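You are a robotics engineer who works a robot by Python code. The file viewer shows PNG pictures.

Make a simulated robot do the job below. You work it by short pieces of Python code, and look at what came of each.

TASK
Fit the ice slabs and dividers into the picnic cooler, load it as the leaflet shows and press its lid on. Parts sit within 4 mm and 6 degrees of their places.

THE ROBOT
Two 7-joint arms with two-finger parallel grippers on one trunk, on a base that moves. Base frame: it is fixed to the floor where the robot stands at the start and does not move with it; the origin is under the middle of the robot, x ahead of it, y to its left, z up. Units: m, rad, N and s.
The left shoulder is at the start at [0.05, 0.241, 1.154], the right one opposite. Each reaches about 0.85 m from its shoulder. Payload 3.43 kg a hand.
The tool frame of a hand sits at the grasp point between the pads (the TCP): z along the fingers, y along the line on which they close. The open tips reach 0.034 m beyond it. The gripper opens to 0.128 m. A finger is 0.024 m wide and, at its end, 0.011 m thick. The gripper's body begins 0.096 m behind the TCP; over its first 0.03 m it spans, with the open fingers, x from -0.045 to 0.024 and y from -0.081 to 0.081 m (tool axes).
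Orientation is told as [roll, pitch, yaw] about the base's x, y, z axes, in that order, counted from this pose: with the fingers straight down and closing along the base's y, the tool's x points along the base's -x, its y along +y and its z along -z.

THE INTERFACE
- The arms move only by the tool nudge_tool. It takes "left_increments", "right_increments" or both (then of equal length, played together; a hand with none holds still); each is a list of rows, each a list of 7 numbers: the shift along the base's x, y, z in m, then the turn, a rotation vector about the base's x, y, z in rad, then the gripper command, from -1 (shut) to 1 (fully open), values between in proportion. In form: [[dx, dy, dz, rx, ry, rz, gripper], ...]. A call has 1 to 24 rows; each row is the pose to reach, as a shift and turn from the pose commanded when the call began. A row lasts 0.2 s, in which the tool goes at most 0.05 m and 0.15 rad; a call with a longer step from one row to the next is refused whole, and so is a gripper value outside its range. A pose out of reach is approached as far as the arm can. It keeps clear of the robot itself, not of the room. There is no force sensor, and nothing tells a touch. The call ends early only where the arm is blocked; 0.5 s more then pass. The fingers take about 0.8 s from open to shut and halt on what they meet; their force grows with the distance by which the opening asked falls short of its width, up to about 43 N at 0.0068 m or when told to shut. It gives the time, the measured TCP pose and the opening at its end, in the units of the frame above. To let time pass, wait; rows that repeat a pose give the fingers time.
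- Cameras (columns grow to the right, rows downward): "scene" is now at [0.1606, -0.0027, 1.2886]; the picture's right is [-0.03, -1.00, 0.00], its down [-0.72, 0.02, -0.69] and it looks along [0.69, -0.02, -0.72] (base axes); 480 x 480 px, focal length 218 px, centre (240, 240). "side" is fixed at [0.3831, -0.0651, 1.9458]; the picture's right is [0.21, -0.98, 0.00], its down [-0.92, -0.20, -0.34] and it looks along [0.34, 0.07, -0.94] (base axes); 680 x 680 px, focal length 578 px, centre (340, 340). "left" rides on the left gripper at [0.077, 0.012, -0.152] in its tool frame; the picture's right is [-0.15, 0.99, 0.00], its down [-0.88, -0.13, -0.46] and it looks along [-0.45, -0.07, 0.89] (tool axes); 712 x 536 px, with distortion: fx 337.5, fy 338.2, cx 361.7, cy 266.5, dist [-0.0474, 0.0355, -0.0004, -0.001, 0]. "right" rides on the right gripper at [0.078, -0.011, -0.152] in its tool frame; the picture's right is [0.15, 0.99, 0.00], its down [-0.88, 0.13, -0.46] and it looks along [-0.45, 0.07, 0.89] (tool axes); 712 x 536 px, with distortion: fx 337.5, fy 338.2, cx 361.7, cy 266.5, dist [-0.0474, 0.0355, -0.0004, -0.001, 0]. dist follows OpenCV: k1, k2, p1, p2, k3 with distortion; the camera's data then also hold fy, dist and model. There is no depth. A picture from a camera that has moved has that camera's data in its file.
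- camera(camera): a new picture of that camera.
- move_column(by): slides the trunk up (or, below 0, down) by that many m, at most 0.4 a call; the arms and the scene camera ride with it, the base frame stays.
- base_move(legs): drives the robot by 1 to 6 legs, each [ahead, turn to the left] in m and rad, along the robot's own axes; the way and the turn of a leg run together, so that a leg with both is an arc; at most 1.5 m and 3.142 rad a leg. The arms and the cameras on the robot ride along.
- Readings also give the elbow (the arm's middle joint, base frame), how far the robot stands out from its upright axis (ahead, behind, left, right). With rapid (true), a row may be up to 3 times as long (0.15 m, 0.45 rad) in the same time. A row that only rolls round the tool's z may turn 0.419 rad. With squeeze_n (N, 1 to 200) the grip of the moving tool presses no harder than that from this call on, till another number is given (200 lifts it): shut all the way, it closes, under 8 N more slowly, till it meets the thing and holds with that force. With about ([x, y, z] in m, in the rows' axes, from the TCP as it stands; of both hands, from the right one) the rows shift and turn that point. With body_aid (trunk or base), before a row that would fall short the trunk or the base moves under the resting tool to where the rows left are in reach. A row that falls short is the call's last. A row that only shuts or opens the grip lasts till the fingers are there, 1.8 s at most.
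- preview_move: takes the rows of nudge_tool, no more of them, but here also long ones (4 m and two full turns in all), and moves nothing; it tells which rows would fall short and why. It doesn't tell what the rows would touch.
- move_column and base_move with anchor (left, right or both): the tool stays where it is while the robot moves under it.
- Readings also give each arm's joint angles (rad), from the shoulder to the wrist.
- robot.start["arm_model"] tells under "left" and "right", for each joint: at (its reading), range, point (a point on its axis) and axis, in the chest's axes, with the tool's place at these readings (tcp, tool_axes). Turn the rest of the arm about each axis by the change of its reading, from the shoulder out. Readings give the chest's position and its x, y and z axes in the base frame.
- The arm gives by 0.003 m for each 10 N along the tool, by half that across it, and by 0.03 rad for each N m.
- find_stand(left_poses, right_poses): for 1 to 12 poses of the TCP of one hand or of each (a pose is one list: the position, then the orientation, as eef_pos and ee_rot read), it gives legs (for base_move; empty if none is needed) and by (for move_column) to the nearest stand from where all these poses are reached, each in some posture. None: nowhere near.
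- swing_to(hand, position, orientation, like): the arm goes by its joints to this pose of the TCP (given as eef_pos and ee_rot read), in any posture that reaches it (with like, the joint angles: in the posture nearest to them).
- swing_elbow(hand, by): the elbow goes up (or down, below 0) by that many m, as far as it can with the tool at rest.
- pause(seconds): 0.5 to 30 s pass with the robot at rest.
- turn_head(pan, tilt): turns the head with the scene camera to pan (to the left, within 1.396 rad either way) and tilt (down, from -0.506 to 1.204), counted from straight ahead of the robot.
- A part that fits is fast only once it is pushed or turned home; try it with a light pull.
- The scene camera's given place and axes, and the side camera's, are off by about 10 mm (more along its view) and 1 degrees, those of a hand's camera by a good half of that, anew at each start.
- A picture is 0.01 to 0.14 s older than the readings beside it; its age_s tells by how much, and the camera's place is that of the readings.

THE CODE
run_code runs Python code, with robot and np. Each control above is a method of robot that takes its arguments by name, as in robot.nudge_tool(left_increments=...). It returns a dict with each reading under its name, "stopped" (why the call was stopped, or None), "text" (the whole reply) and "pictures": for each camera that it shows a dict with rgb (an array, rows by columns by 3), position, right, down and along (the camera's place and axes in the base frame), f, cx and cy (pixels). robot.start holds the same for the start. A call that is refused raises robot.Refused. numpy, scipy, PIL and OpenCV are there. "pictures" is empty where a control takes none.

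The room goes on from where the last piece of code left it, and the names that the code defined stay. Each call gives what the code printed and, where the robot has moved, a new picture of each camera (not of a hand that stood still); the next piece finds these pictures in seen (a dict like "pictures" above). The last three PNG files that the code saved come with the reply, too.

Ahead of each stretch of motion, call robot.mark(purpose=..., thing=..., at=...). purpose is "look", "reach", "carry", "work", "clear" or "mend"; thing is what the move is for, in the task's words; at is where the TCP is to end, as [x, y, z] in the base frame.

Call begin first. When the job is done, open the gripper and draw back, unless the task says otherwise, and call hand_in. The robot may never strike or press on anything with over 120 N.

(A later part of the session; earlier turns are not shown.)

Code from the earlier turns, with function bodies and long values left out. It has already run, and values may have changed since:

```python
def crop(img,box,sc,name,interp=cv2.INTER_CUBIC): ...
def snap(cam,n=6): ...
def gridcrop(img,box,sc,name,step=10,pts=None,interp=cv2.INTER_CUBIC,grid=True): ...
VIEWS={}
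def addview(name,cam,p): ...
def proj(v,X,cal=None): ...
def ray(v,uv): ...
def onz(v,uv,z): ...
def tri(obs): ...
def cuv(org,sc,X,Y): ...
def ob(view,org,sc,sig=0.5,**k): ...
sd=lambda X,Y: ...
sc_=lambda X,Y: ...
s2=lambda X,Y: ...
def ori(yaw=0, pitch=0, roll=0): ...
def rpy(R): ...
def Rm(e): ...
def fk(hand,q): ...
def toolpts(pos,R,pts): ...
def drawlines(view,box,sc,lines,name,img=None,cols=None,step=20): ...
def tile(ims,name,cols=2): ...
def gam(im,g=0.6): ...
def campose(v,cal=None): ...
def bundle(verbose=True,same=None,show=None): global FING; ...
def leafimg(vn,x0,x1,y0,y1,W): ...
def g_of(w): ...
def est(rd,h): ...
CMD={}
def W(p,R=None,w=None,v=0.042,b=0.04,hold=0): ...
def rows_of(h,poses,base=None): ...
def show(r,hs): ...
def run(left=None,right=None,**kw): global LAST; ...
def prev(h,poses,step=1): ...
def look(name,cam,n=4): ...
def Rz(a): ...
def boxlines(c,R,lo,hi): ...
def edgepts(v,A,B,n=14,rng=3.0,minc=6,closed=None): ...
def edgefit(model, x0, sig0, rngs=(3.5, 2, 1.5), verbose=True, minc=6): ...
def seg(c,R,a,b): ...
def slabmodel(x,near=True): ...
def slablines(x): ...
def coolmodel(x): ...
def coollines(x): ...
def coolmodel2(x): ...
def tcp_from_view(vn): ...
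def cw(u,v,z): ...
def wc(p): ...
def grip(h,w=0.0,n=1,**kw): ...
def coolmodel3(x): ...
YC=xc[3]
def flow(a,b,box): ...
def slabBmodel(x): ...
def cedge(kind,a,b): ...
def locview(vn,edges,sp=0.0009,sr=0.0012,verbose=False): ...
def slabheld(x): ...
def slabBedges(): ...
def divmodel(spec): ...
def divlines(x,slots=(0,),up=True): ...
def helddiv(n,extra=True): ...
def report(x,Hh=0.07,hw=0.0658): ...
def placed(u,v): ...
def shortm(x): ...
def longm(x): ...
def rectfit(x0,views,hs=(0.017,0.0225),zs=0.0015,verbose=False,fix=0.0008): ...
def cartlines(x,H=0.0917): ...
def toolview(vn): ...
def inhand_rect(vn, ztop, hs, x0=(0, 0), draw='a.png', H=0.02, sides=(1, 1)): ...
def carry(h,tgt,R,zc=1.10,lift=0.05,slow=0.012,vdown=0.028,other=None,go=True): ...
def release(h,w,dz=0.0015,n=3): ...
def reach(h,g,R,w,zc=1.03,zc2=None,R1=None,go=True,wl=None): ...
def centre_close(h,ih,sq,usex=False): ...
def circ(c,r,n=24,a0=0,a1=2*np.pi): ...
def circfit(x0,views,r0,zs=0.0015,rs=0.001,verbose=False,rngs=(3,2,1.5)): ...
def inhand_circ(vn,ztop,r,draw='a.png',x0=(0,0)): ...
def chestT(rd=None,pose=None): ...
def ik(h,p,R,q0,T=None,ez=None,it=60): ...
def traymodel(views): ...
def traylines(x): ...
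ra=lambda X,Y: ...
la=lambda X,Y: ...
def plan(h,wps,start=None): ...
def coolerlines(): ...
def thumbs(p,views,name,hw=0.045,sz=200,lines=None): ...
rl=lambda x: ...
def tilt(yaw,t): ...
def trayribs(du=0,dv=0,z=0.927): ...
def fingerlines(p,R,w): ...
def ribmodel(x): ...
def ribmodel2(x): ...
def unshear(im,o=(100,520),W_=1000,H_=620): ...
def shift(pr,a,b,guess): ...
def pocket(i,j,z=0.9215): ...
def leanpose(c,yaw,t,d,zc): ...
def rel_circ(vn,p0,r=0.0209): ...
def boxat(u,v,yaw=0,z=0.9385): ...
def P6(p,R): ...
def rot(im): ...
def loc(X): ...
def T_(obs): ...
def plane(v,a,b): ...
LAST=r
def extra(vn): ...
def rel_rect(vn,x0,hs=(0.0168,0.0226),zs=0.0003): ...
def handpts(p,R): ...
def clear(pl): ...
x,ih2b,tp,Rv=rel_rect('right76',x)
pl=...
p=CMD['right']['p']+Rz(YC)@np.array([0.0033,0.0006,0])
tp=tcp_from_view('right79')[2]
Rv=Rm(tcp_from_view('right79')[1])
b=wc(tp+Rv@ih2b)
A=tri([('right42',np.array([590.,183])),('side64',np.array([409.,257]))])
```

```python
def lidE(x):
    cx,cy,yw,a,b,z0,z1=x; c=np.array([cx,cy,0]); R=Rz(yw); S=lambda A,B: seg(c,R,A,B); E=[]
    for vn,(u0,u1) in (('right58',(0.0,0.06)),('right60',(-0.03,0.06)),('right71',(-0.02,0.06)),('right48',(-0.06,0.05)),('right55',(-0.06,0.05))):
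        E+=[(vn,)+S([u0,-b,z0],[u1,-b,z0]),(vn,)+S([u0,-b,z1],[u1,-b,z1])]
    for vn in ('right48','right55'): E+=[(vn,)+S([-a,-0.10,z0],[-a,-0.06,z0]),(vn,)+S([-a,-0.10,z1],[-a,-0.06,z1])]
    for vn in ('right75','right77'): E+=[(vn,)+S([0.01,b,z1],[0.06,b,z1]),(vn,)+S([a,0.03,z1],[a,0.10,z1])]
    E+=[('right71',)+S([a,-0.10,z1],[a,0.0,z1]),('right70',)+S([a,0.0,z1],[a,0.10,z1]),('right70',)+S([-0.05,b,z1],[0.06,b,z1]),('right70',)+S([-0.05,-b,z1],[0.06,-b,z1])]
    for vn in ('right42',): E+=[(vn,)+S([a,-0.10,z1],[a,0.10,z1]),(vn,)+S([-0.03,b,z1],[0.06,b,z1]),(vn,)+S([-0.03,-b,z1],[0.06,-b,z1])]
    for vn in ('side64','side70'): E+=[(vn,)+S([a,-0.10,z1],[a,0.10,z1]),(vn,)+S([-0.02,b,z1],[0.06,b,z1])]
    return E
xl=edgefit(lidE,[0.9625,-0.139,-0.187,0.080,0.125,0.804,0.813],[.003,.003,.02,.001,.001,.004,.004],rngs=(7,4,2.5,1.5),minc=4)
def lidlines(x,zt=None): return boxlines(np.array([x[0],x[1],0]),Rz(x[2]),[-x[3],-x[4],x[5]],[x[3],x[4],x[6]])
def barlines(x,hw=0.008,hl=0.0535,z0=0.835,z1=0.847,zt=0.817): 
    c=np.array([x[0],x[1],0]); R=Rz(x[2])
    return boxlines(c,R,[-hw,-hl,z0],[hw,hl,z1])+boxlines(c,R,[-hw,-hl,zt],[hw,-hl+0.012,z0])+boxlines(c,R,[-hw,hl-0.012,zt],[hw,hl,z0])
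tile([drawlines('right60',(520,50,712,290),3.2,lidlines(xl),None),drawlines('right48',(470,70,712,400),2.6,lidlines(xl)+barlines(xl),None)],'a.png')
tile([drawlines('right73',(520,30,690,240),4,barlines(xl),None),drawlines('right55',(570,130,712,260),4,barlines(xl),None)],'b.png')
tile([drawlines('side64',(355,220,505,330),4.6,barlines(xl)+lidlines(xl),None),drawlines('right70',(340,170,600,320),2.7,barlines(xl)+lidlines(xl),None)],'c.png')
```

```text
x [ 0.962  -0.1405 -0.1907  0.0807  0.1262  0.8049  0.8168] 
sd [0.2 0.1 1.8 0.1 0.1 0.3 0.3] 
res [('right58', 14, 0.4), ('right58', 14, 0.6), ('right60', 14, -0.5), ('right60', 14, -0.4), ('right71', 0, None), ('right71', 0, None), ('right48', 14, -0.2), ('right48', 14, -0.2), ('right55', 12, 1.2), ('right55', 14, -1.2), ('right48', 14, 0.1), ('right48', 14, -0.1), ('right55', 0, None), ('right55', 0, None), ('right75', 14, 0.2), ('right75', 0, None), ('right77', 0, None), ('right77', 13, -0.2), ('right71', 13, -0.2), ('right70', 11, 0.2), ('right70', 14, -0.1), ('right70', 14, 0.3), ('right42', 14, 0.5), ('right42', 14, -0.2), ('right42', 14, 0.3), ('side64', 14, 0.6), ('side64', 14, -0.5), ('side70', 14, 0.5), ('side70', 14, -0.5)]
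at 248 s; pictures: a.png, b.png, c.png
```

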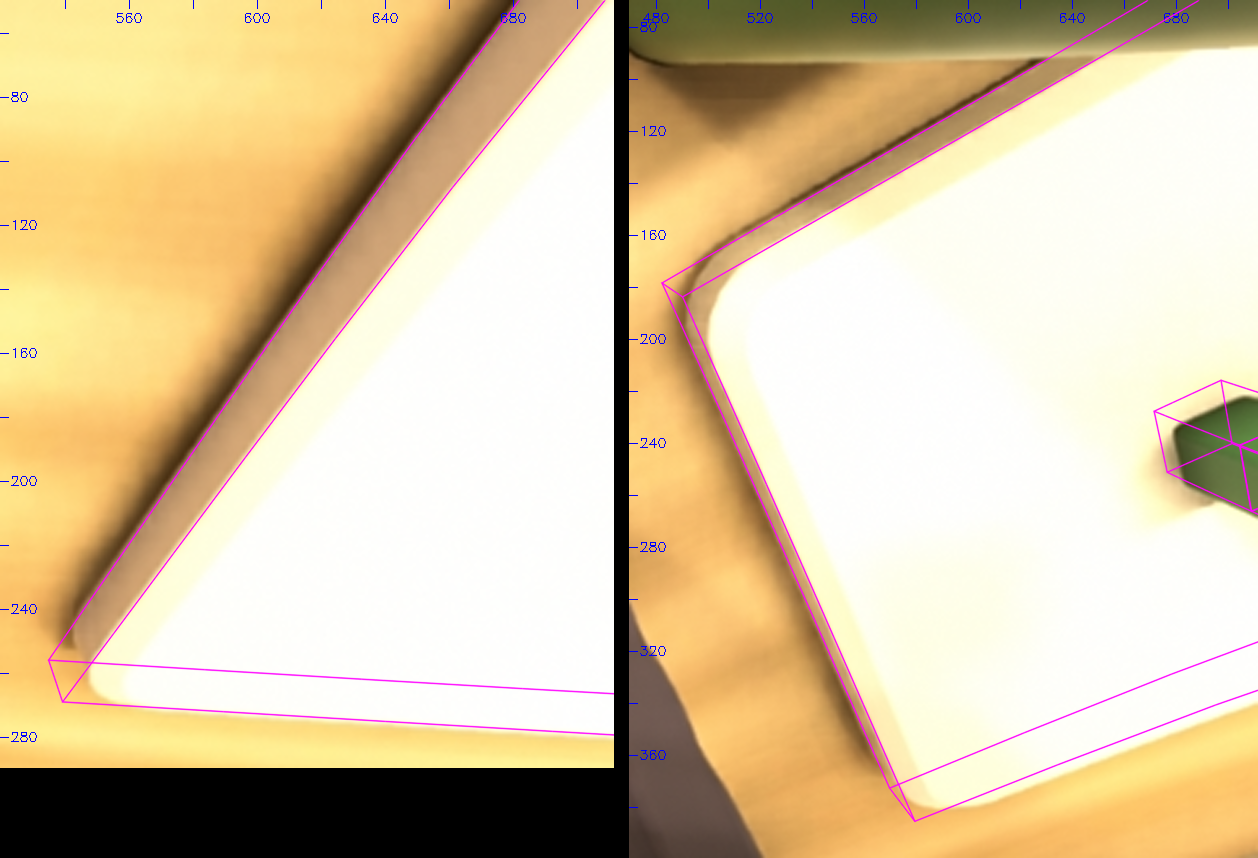

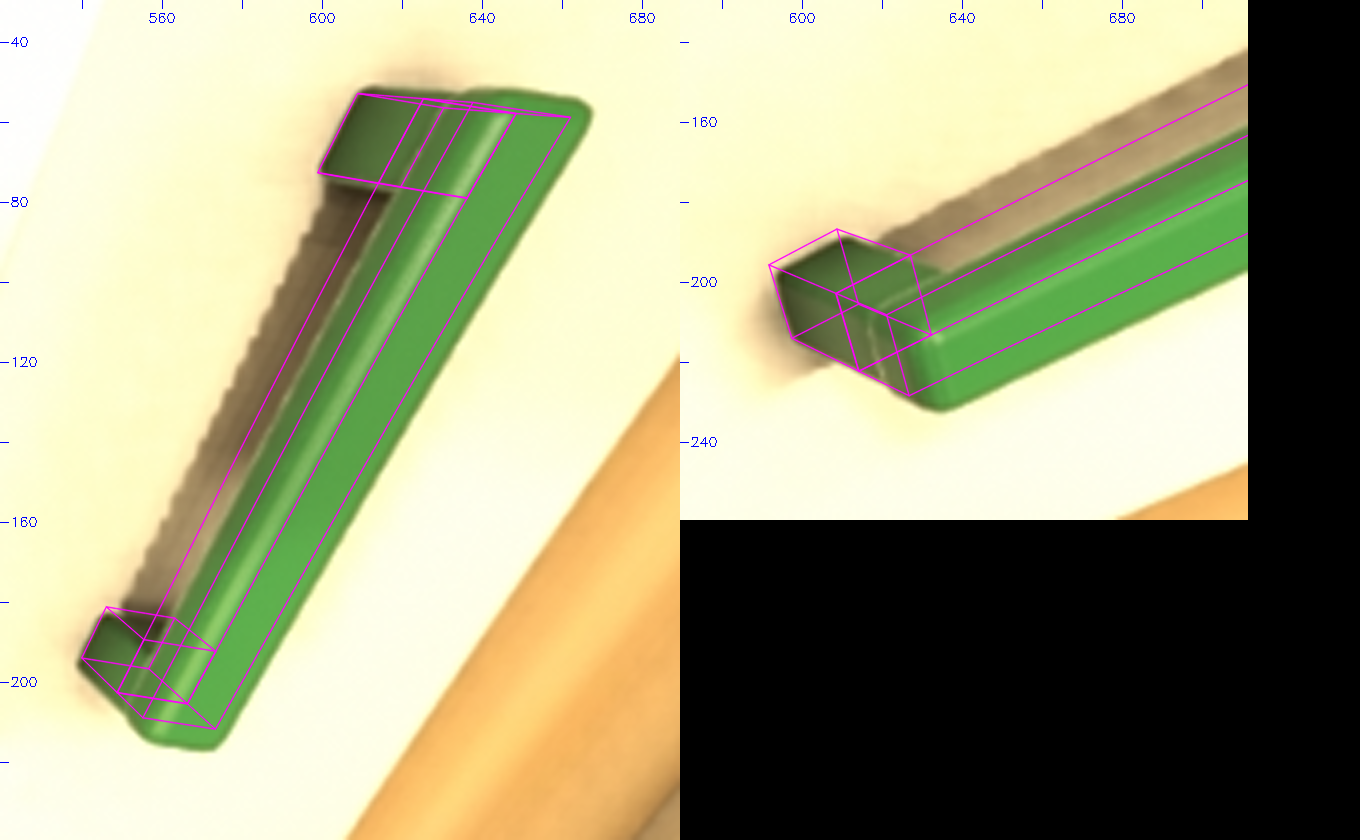

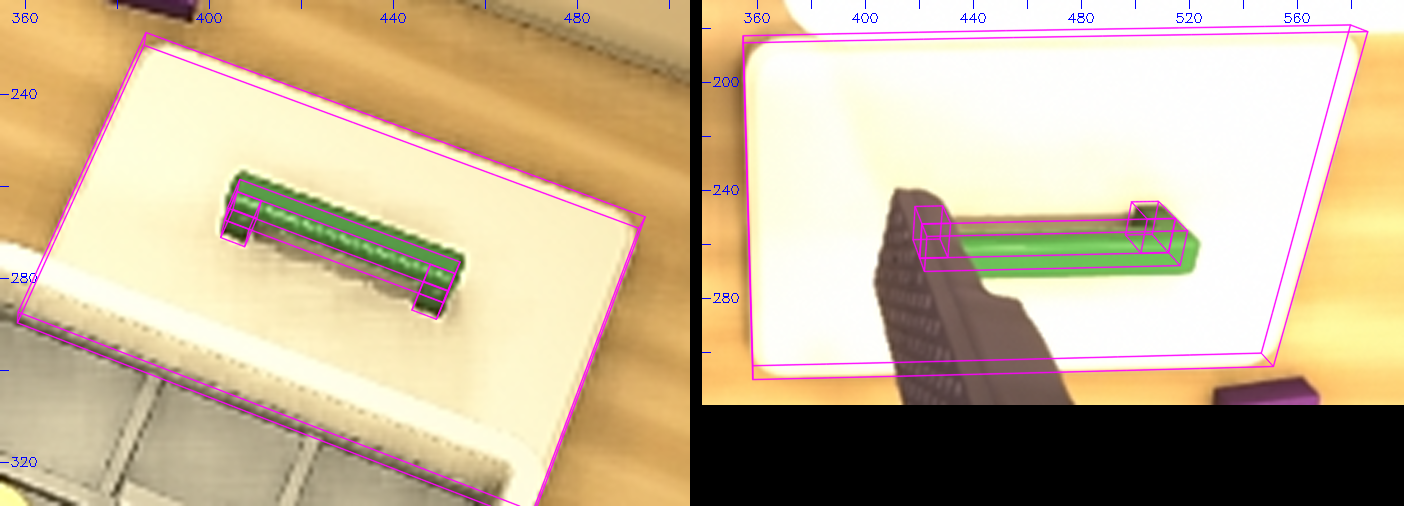

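```python
RL=ori(xl[2]-np.pi/2)
gl=np.array([xl[0]+0.0013,xl[1]+0.0005,0.856])
p=CMD['right']['p']
pl=plan('right',[W(p+[0,0,0.02],v=0.01,b=0),W([p[0],p[1],1.03],v=0.03,b=0.02),W([0.925,-0.135,1.025],ori(xl[2]-np.pi/2+0.35),0.045,b=0.03),W([gl[0],gl[1],0.94],RL,v=0.035,b=0.035),W(gl+[0,0,0.025],v=0.028,b=0),W(gl+[0,0,0.004],v=0.011)])
prev('right',pl); clear(pl[3:])
```

```text
21 rows: every row is in reach
[ 0.801 -0.098  1.023] -0.19 tent 0.15 wall 0.311 cooler 0.032
[ 0.81  -0.101  1.029] -0.31 tent 0.144 wall 0.297 cooler 0.036
[ 0.823 -0.105  1.029] -0.45 tent 0.139 wall 0.279 cooler 0.036
[ 0.837 -0.109  1.028] -0.58 tent 0.132 wall 0.257 cooler 0.035
[ 0.85  -0.113  1.028] -0.71 tent 0.121 wall 0.231 cooler 0.034
[ 0.864 -0.117  1.027] -0.84 tent 0.117 wall 0.207 cooler 0.033
[ 0.877 -0.121  1.027] -0.96 tent 0.122 wall 0.183 cooler 0.033
[ 0.891 -0.125  1.026] -1.09 tent 0.134 wall 0.162 cooler 0.034
[ 0.904 -0.129  1.025] -1.22 tent 0.125 wall 0.143 cooler 0.036
[ 0.915 -0.132  1.022] -1.34 tent 0.121 wall 0.127 cooler 0.038
[ 0.931 -0.136  1.009] -1.47 tent 0.117 wall 0.111 cooler 0.041
[ 0.946 -0.138  0.979] -1.6 tent 0.103 wall 0.099 cooler 0.051
[ 0.958 -0.139  0.948] -1.73 tent 0.091 wall 0.092 cooler 0.065
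[ 0.963 -0.14   0.92 ] -1.76 tent 0.092 wall 0.088 cooler 0.069
[ 0.963 -0.14   0.893] -1.76 tent 0.091 wall 0.087 cooler 0.048
[ 0.963 -0.14   0.875] -1.76 tent 0.091 wall 0.087 cooler 0.038
[ 0.963 -0.14   0.865] -1.76 tent 0.093 wall 0.087 cooler 0.035
[ 0.963 -0.14   0.86 ] -1.76 tent 0.094 wall 0.087 cooler 0.034
at 248 s; pictures: scene, side
```

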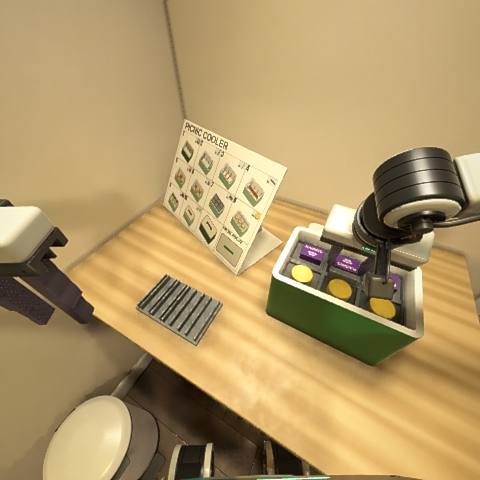

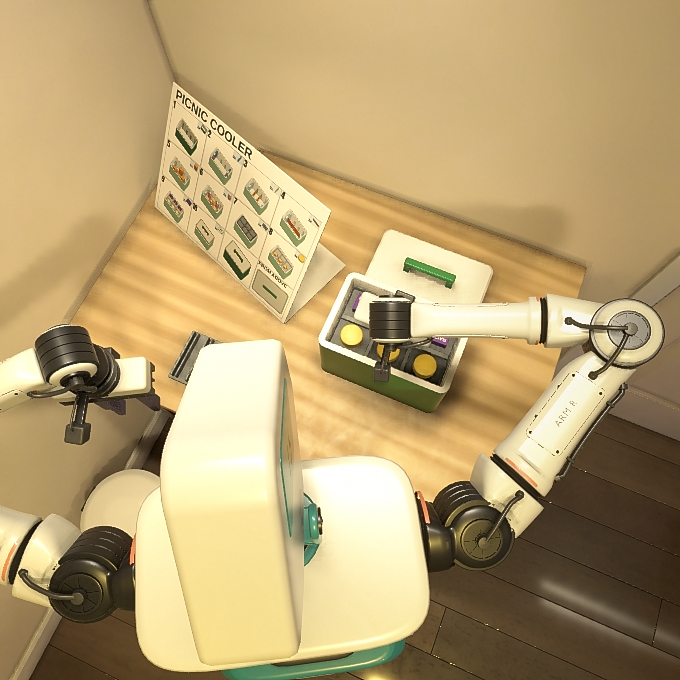

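```python
pl=[dict(q,w=CMD['right']['w']) for q in pl]
robot.mark(purpose='reach',thing='lid',at=[float(a) for a in gl])
run(right=pl)
look('right81','right');look('scene81','scene');look('side81','side')
locview('scene81',[('oF',-0.1,0.1),('iF',-0.1,0.1),('oL',-0.06,0.06),('oR',-0.06,0.06),('bF',-0.1,0.1)],sp=0.002,sr=0.002)
locview('side81',[('oF',-0.1,0.1),('iF',-0.1,0.1),('oL',-0.06,0.06),('oR',-0.06,0.02)])
for j in (1,0,-1):
    c=circfit(cw(-0.0335,j*0.072,0.9385),['scene81','side81'],0.0209,zs=0.0007); print('cheese',j,np.round(wc(c[:3]),4))
for j in (1,0,-1):
    c=rectfit([*cw(0.0325,j*0.0715,0.9385),YC],['scene81','side81'],hs=(0.0168,0.0226),zs=0.0007,fix=0.0002); print('raisins',j,np.round(wc(c[:3]),4),round(np.degrees(c[3]-YC),1))
tgtl=sum([boxat(0.0325,j*0.0718)[1:2] for j in (1,0,-1)],[])+[circ(cw(-0.0325,j*0.0718,0.9385),0.0209) for j in (1,0,-1)]
drawlines('scene81',(265,215,435,345),7,trayribs(-0.0008,0.0003,0.9265)+tgtl,'b.png')
drawlines('side81',(310,260,490,410),6,tgtl,'c.png')
tp,rp,_=tcp_from_view('right81'); Rv=Rm(rp); print(tp)
drawlines('right81',(0,0,712,440),2,lidlines(xl)+barlines(xl,0.0085,0.055,0.841,0.854,0.82)+fingerlines(tp,Rv,0.0495),'a.png')
```

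```text
["right joints allow a turn about the tool's z of: [3.665, -2.269]"]
right t 252.0 pos [0.963, -0.1395, 0.8613] err mm [-0.3  0.5  1.3] rot err [0.    0.002 0.003] w 0.0492 q [1.693, 0.721, -1.977, 1.223, -1.367, 1.3, -0.592] elbow [0.7461, -0.3335, 1.1764] chest z 1.1505
scene81 d [ 0.1 -0.6 -0.8 -0.1  0.2 -0.1]
side81 d [-0.1 -0.  -0.1 -0.1  0.2  0. ]
cheese 1 [-0.033   0.0736  0.9386]
cheese 0 [-0.0326  0.001   0.9386]
cheese -1 [-0.0347 -0.0716  0.9385]
raisins 1 [0.0328 0.0705 0.9385] 0.1
raisins 0 [ 0.0334 -0.0002  0.9385] -0.1
raisins -1 [ 0.0364 -0.0711  0.9388] 0.0
[ 0.9617 -0.1406  0.8615]
at 252 s; pictures: scene, right, side, b.png, c.png, a.png
```

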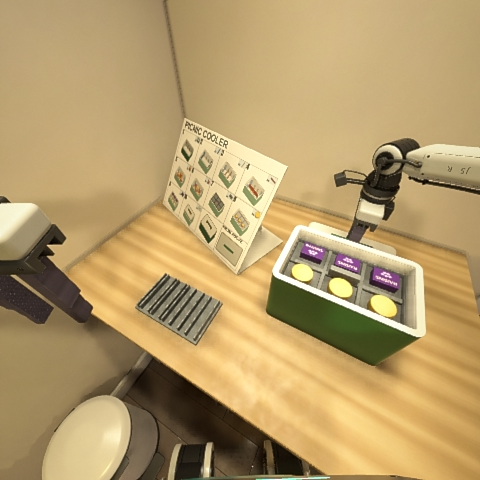

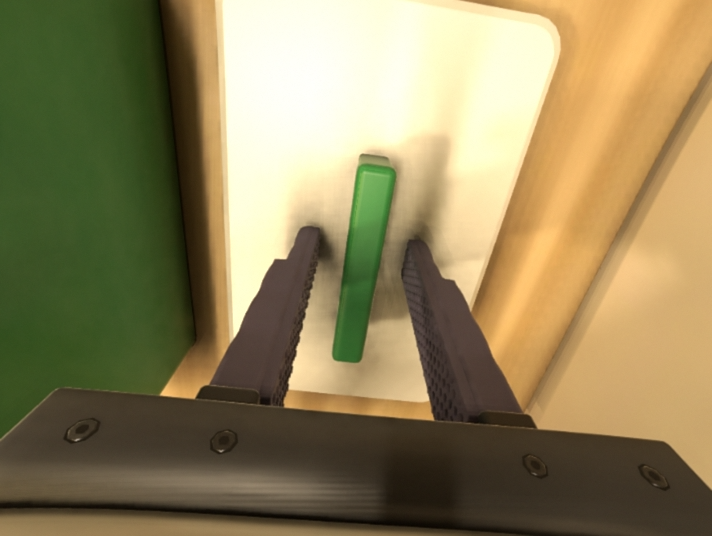

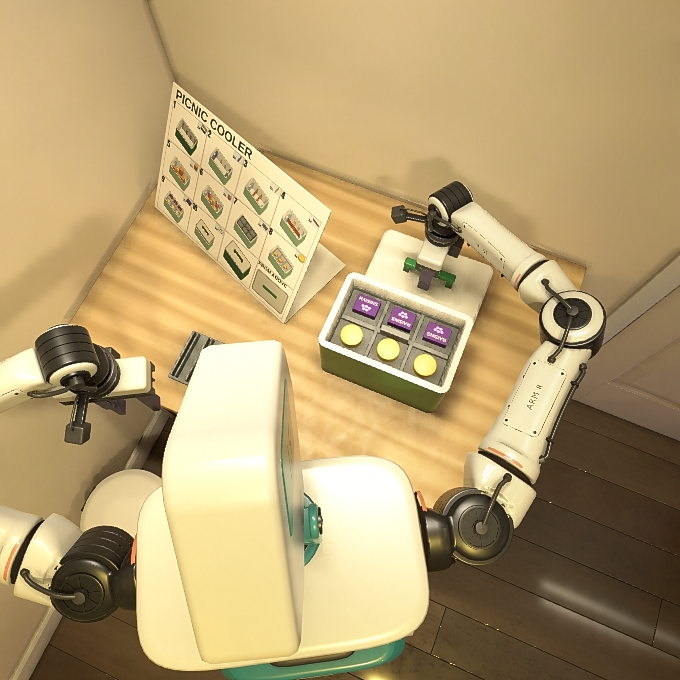

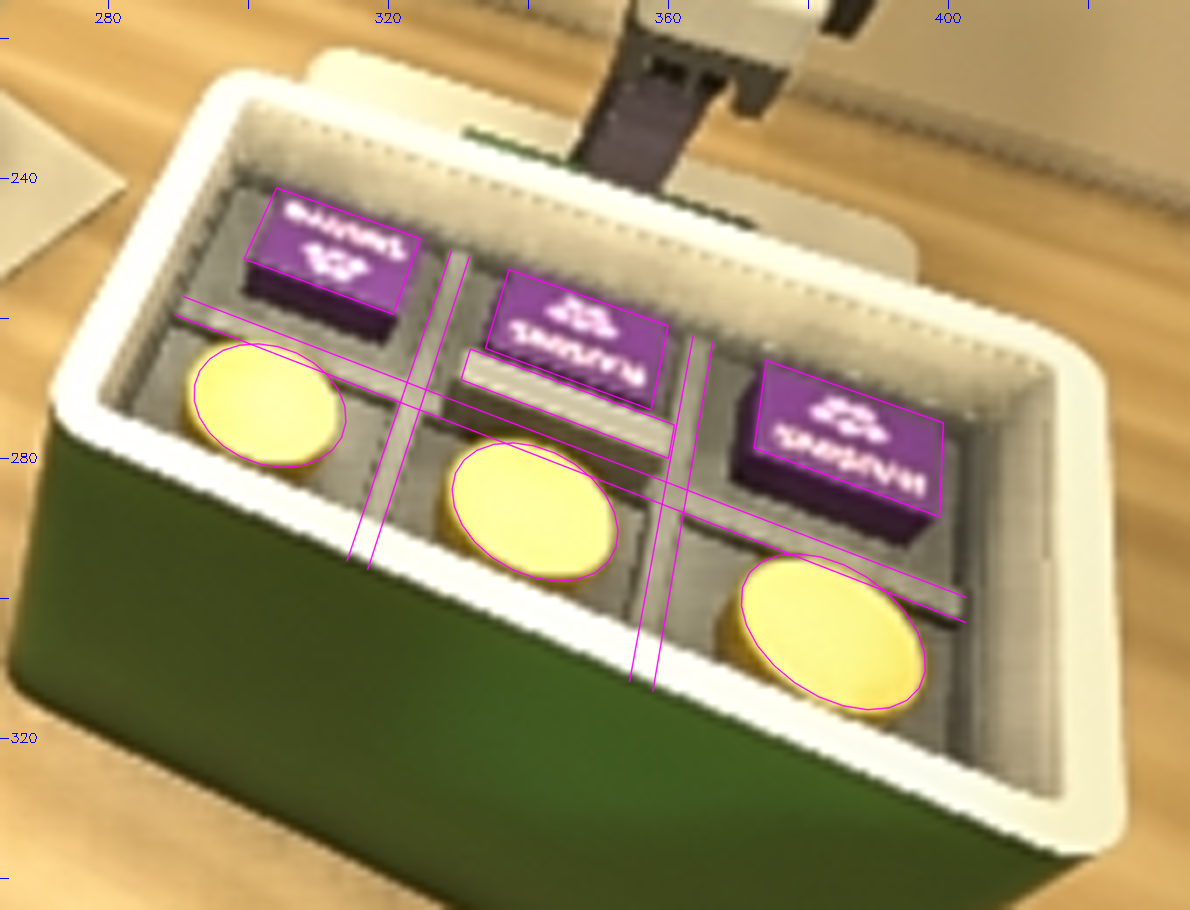

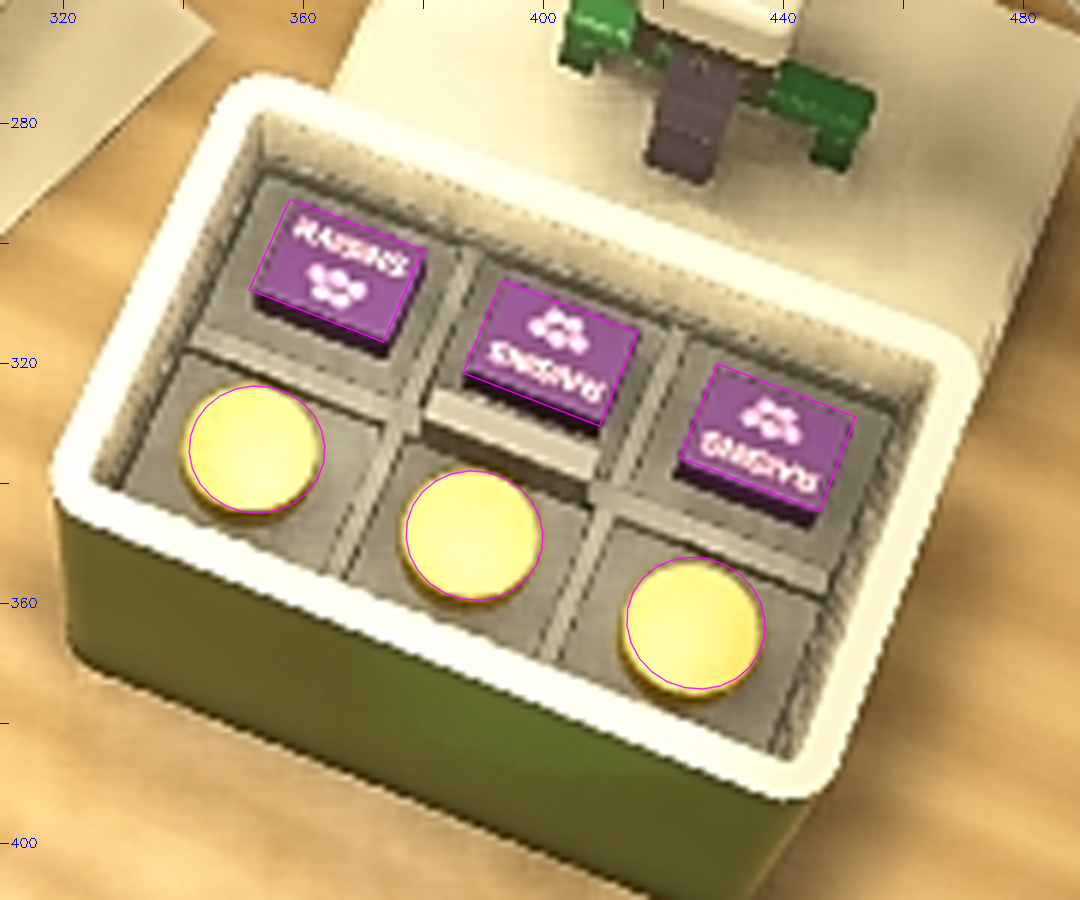

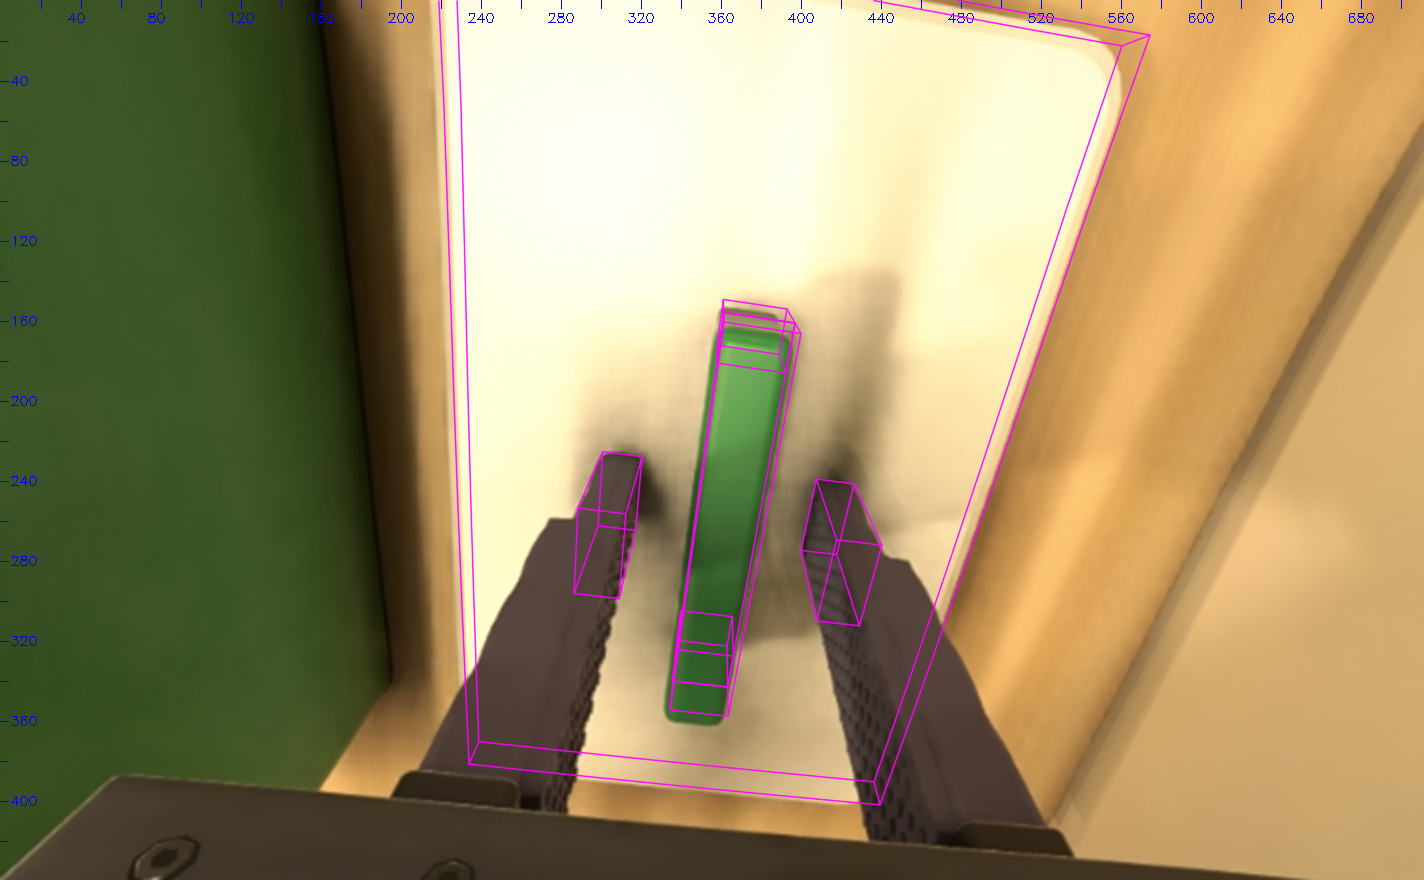

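```python
def lid_in_view(vn,x0,verbose=True):
    def model(x):
        c=np.array([x[0],x[1],x[2]]); R=Rz(x[3]); S=lambda A,B:(vn,)+seg(c,R,A,B); a,b=0.0807,0.1262; hw,hl,zb=x[4:7]
        E=[S([-a,-0.07,0],[-a,0.10,0]),S([a,-0.06,0],[a,0.10,0]),S([0.015,b,0],[0.06,b,0]),S([-0.025,-b,0],[0.055,-b,0])]
        E+=[S([s*hw,-0.045,zb-0.0015],[s*hw,0.04,zb-0.0015]) for s in (-1,1)]+[S([-0.004,-hl,zb-0.001],[0.004,-hl,zb-0.001])]
        return E
    x=edgefit(model,x0,[.002,.002,.001,.01,.0006,.001,.002],rngs=(5,3,1.5),minc=3,verbose=verbose)
    return x,model
xh,mdl=lid_in_view('right81',[xl[0]-0.001,xl[1],0.8168,xl[2],0.0085,0.055,0.039])
tp,rp,_=tcp_from_view('right81'); Rv=Rm(rp); ihL=Rv.T@(xh[:3]-tp); print('lid centre in tool',np.round(ihL*1000,1),'yaw diff',xh[3]-np.pi/2-rp[2],rp)
drawlines('right81',(180,0,600,420),2.6,[e[1:3] for e in mdl(xh)],'a.png')
```

```text
x [ 0.9603 -0.1416  0.8176 -0.1929  0.0087  0.0555  0.0404] 
sd [0.1 0.2 0.3 2.8 0.1 0.8 1. ] 
res [('right81', 14, 0.1), ('right81', 12, -0.6), ('right81', 7, -0.1), ('right81', 14, 0.2), ('right81', 14, 0.1), ('right81', 14, -0.0), ('right81', 14, -0.0)]
lid centre in tool [-1.2 -1.1 44. ] yaw diff -0.005996840549287397 [-0.0017  0.0011 -1.7577]
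at 252 s; pictures: a.png
```

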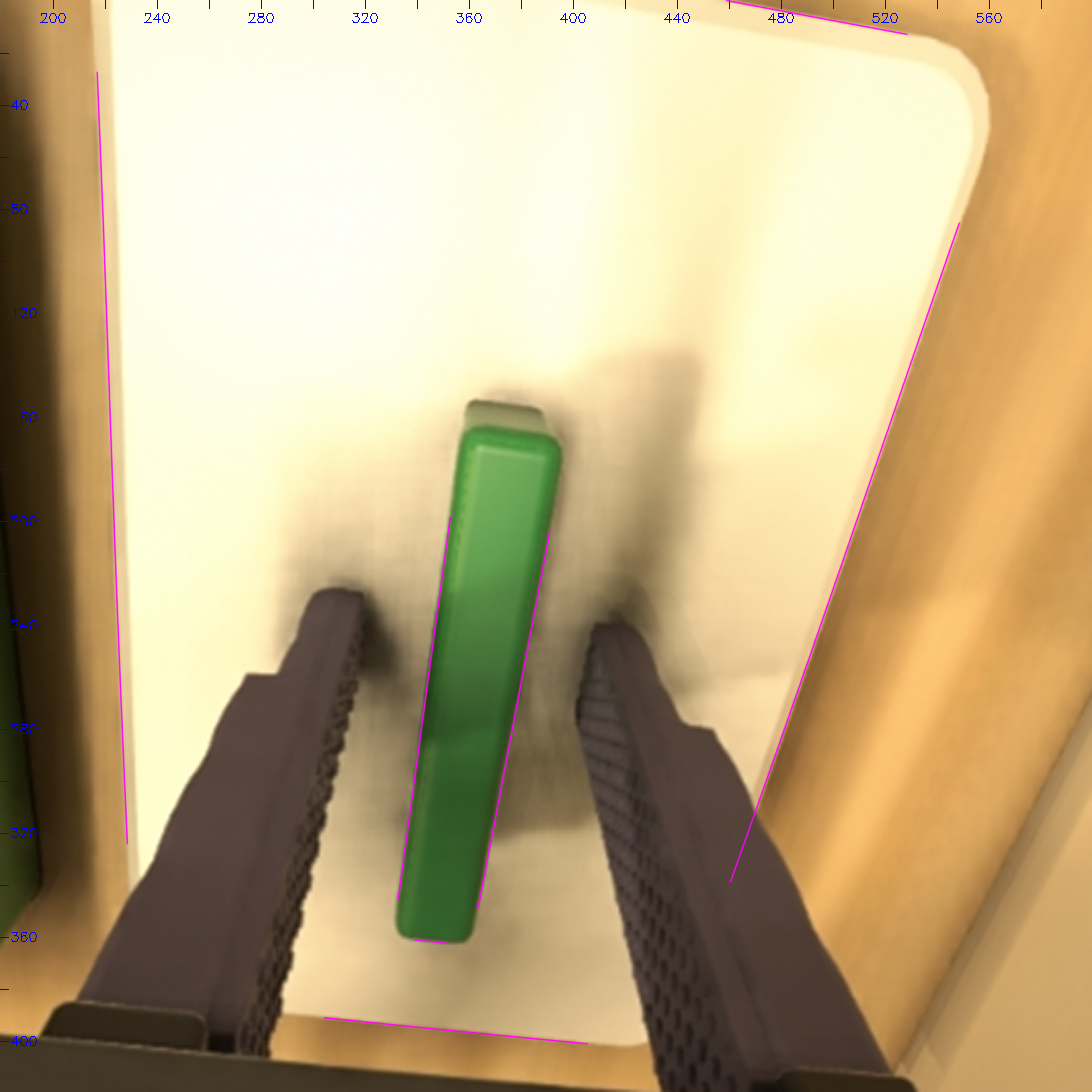

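```python
q=dict(CMD['right']); q['p']=q['p']+q['R']@np.array([ihL[0],ihL[1],0.0052]); q['R']=Rz(-0.004)@q['R']
run(right=[q,dict(q,w=0.0)],squeeze_n=200)
look('right82','right')
xh,mdl=lid_in_view('right82',xh)
tp,rp,_=tcp_from_view('right82'); Rv=Rm(rp); ihL=Rv.T@(xh[:3]-tp); print('lid centre in tool',np.round(ihL*1000,1),'yaw diff',xh[3]-np.pi/2-rp[2],rp)
assert 0.013<LAST['right_width']<0.019
robot.mark(purpose='carry',thing='lid',at=[float(a) for a in cw(0,0,1.006)])
p=CMD['right']['p']
run(right=plan('right',[W(p+[0,0,0.012],v=0.007,b=0),W(p+[0,0,0.04],v=0.018)]))
look('right83','right')
tile([gridcrop(VIEWS[k]['rgb'],(180,0,600,420),1.6,None,step=20) for k in ('right82','right83')],'a.png')
```

```text
["right joints allow a turn about the tool's z of: [3.665, -2.443]"]
right t 252.9 pos [0.9614, -0.141, 0.858] err mm [-0.6 -0.   3.2] rot err [-0.002 -0.004  0.004] w 0.0175 q [1.689, 0.728, -1.979, 1.239, -1.377, 1.288, -0.578] elbow [0.7446, -0.3363, 1.1734] chest z 1.1505
x [ 0.9601 -0.1416  0.8174 -0.1961  0.0088  0.0555  0.0398] 
sd [0.1 0.3 0.3 2.5 0.2 0.8 0.9] 
res [('right82', 14, -0.0), ('right82', 14, -0.1), ('right82', 3, -0.1), ('right82', 10, 0.7), ('right82', 8, 0.2), ('right82', 14, 0.1), ('right82', 14, -0.0)]
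lid centre in tool [ 0.  -0.2 39.8] yaw diff -0.003030740292092382 [ 0.0036  0.0019 -1.7639]
["right joints allow a turn about the tool's z of: [3.665, -2.443]"]
right t 254.3 pos [0.9598, -0.1423, 0.8936] err mm [-2.2 -1.3 -1.2] rot err [-0.001 -0.005  0.001] w 0.0175 q [1.756, 0.749, -1.958, 1.269, -1.365, 1.363, -0.565] elbow [0.7401, -0.3429, 1.1869] chest z 1.1505
at 254 s; pictures: scene, right, side, a.png
```

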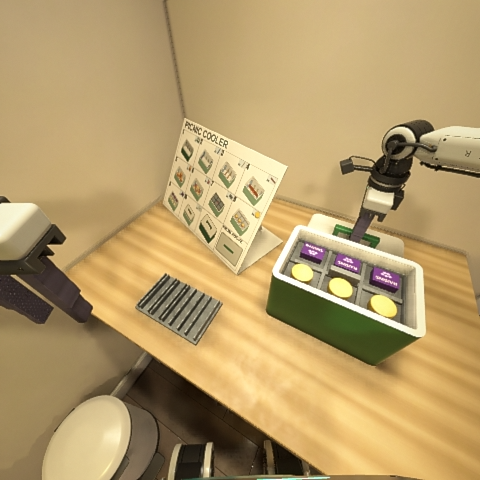

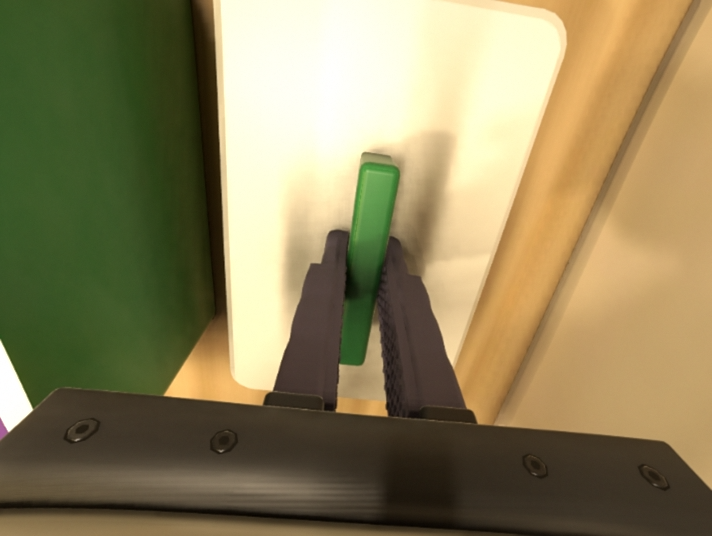

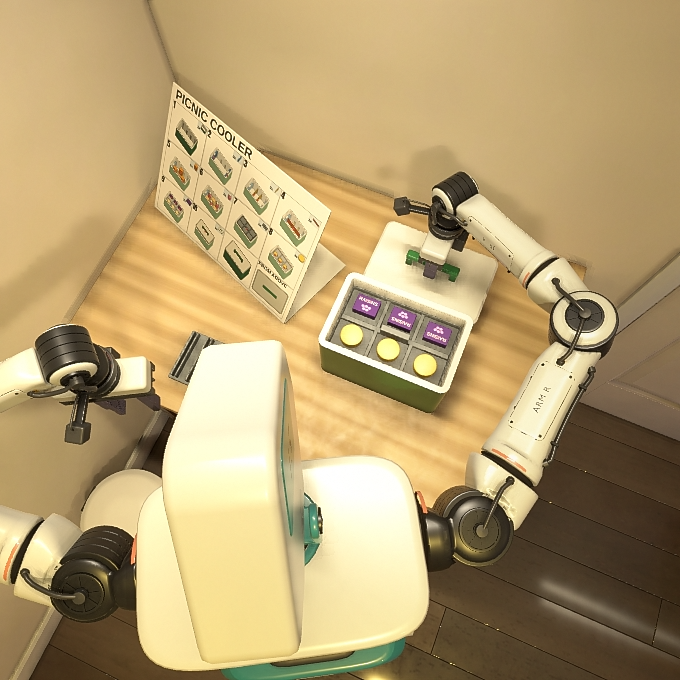

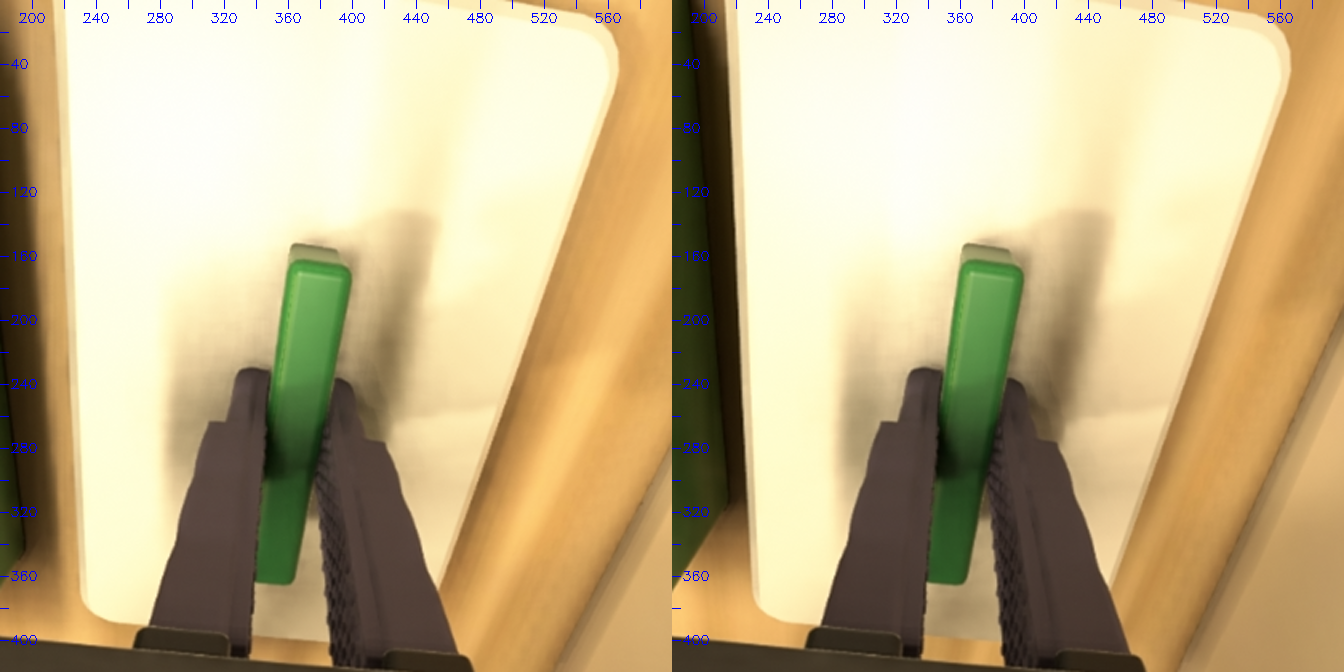

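```python
RLp=ori(YC-np.pi/2+0.001)
p=CMD['right']['p']; th=cw(0.0008,0.0005,1.022)
pl=plan('right',[W([p[0],p[1],1.055],v=0.034,b=0.025),W([th[0],th[1],1.055],RLp,v=0.036,b=0.02),W(th,v=0.012)])
prev('right',pl); print(np.round([wc(q['p']) for q in pl],3))
run(right=pl)
look('right84','right');look('scene84','scene');look('side84','side');look('left84','left')
tp,rp,_=tcp_from_view('right84'); print(wc(tp),rp[2]+np.pi/2-YC)
def lidat(x): return boxlines(np.array(x[:3]),Rz(x[3]),[-0.0807,-0.1262,-0.012],[0.0807,0.1262,0])
xq=[tp[0],tp[1],tp[2]-0.0398,YC]
L=coolerlines()+lidat(xq); cols=[(0,0,255)]*2+[(255,0,255)]*6
drawlines('scene84',(255,195,445,375),6,L,'a.png',cols=cols)
drawlines('side84',(305,250,495,420),6,L,'b.png',cols=cols)
drawlines('left84',(0,230,170,480),5,L,'c.png',cols=cols)
```

```text
14 rows: every row is in reach
[[ 0.194 -0.011  0.912]
 [ 0.194 -0.011  0.944]
 [ 0.194 -0.011  0.976]
 [ 0.194 -0.011  1.008]
 [ 0.193 -0.011  1.04 ]
 [ 0.166 -0.01   1.055]
 [ 0.132 -0.008  1.055]
 [ 0.099 -0.005  1.055]
 [ 0.065 -0.003  1.055]
 [ 0.031 -0.001  1.055]
 [ 0.004  0.     1.049]
 [ 0.001  0.001  1.038]
 [ 0.001  0.001  1.027]
 [ 0.001  0.001  1.022]]
["right joints allow a turn about the tool's z of: [3.142, -2.967]"]
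right t 257.5 pos [0.7746, -0.0944, 1.0219] err mm [ 0.7 -1.  -0.1] rot err [-0.002  0.    -0.001] w 0.0175 q [2.108, 0.88, -1.871, 1.993, -1.215, 1.55, 0.01] elbow [0.7001, -0.3836, 1.2585] chest z 1.1544
[-0.0006 -0.0014  1.0212] 0.0023489005831359433
at 258 s; pictures: scene, right, side, a.png, b.png, c.png
```

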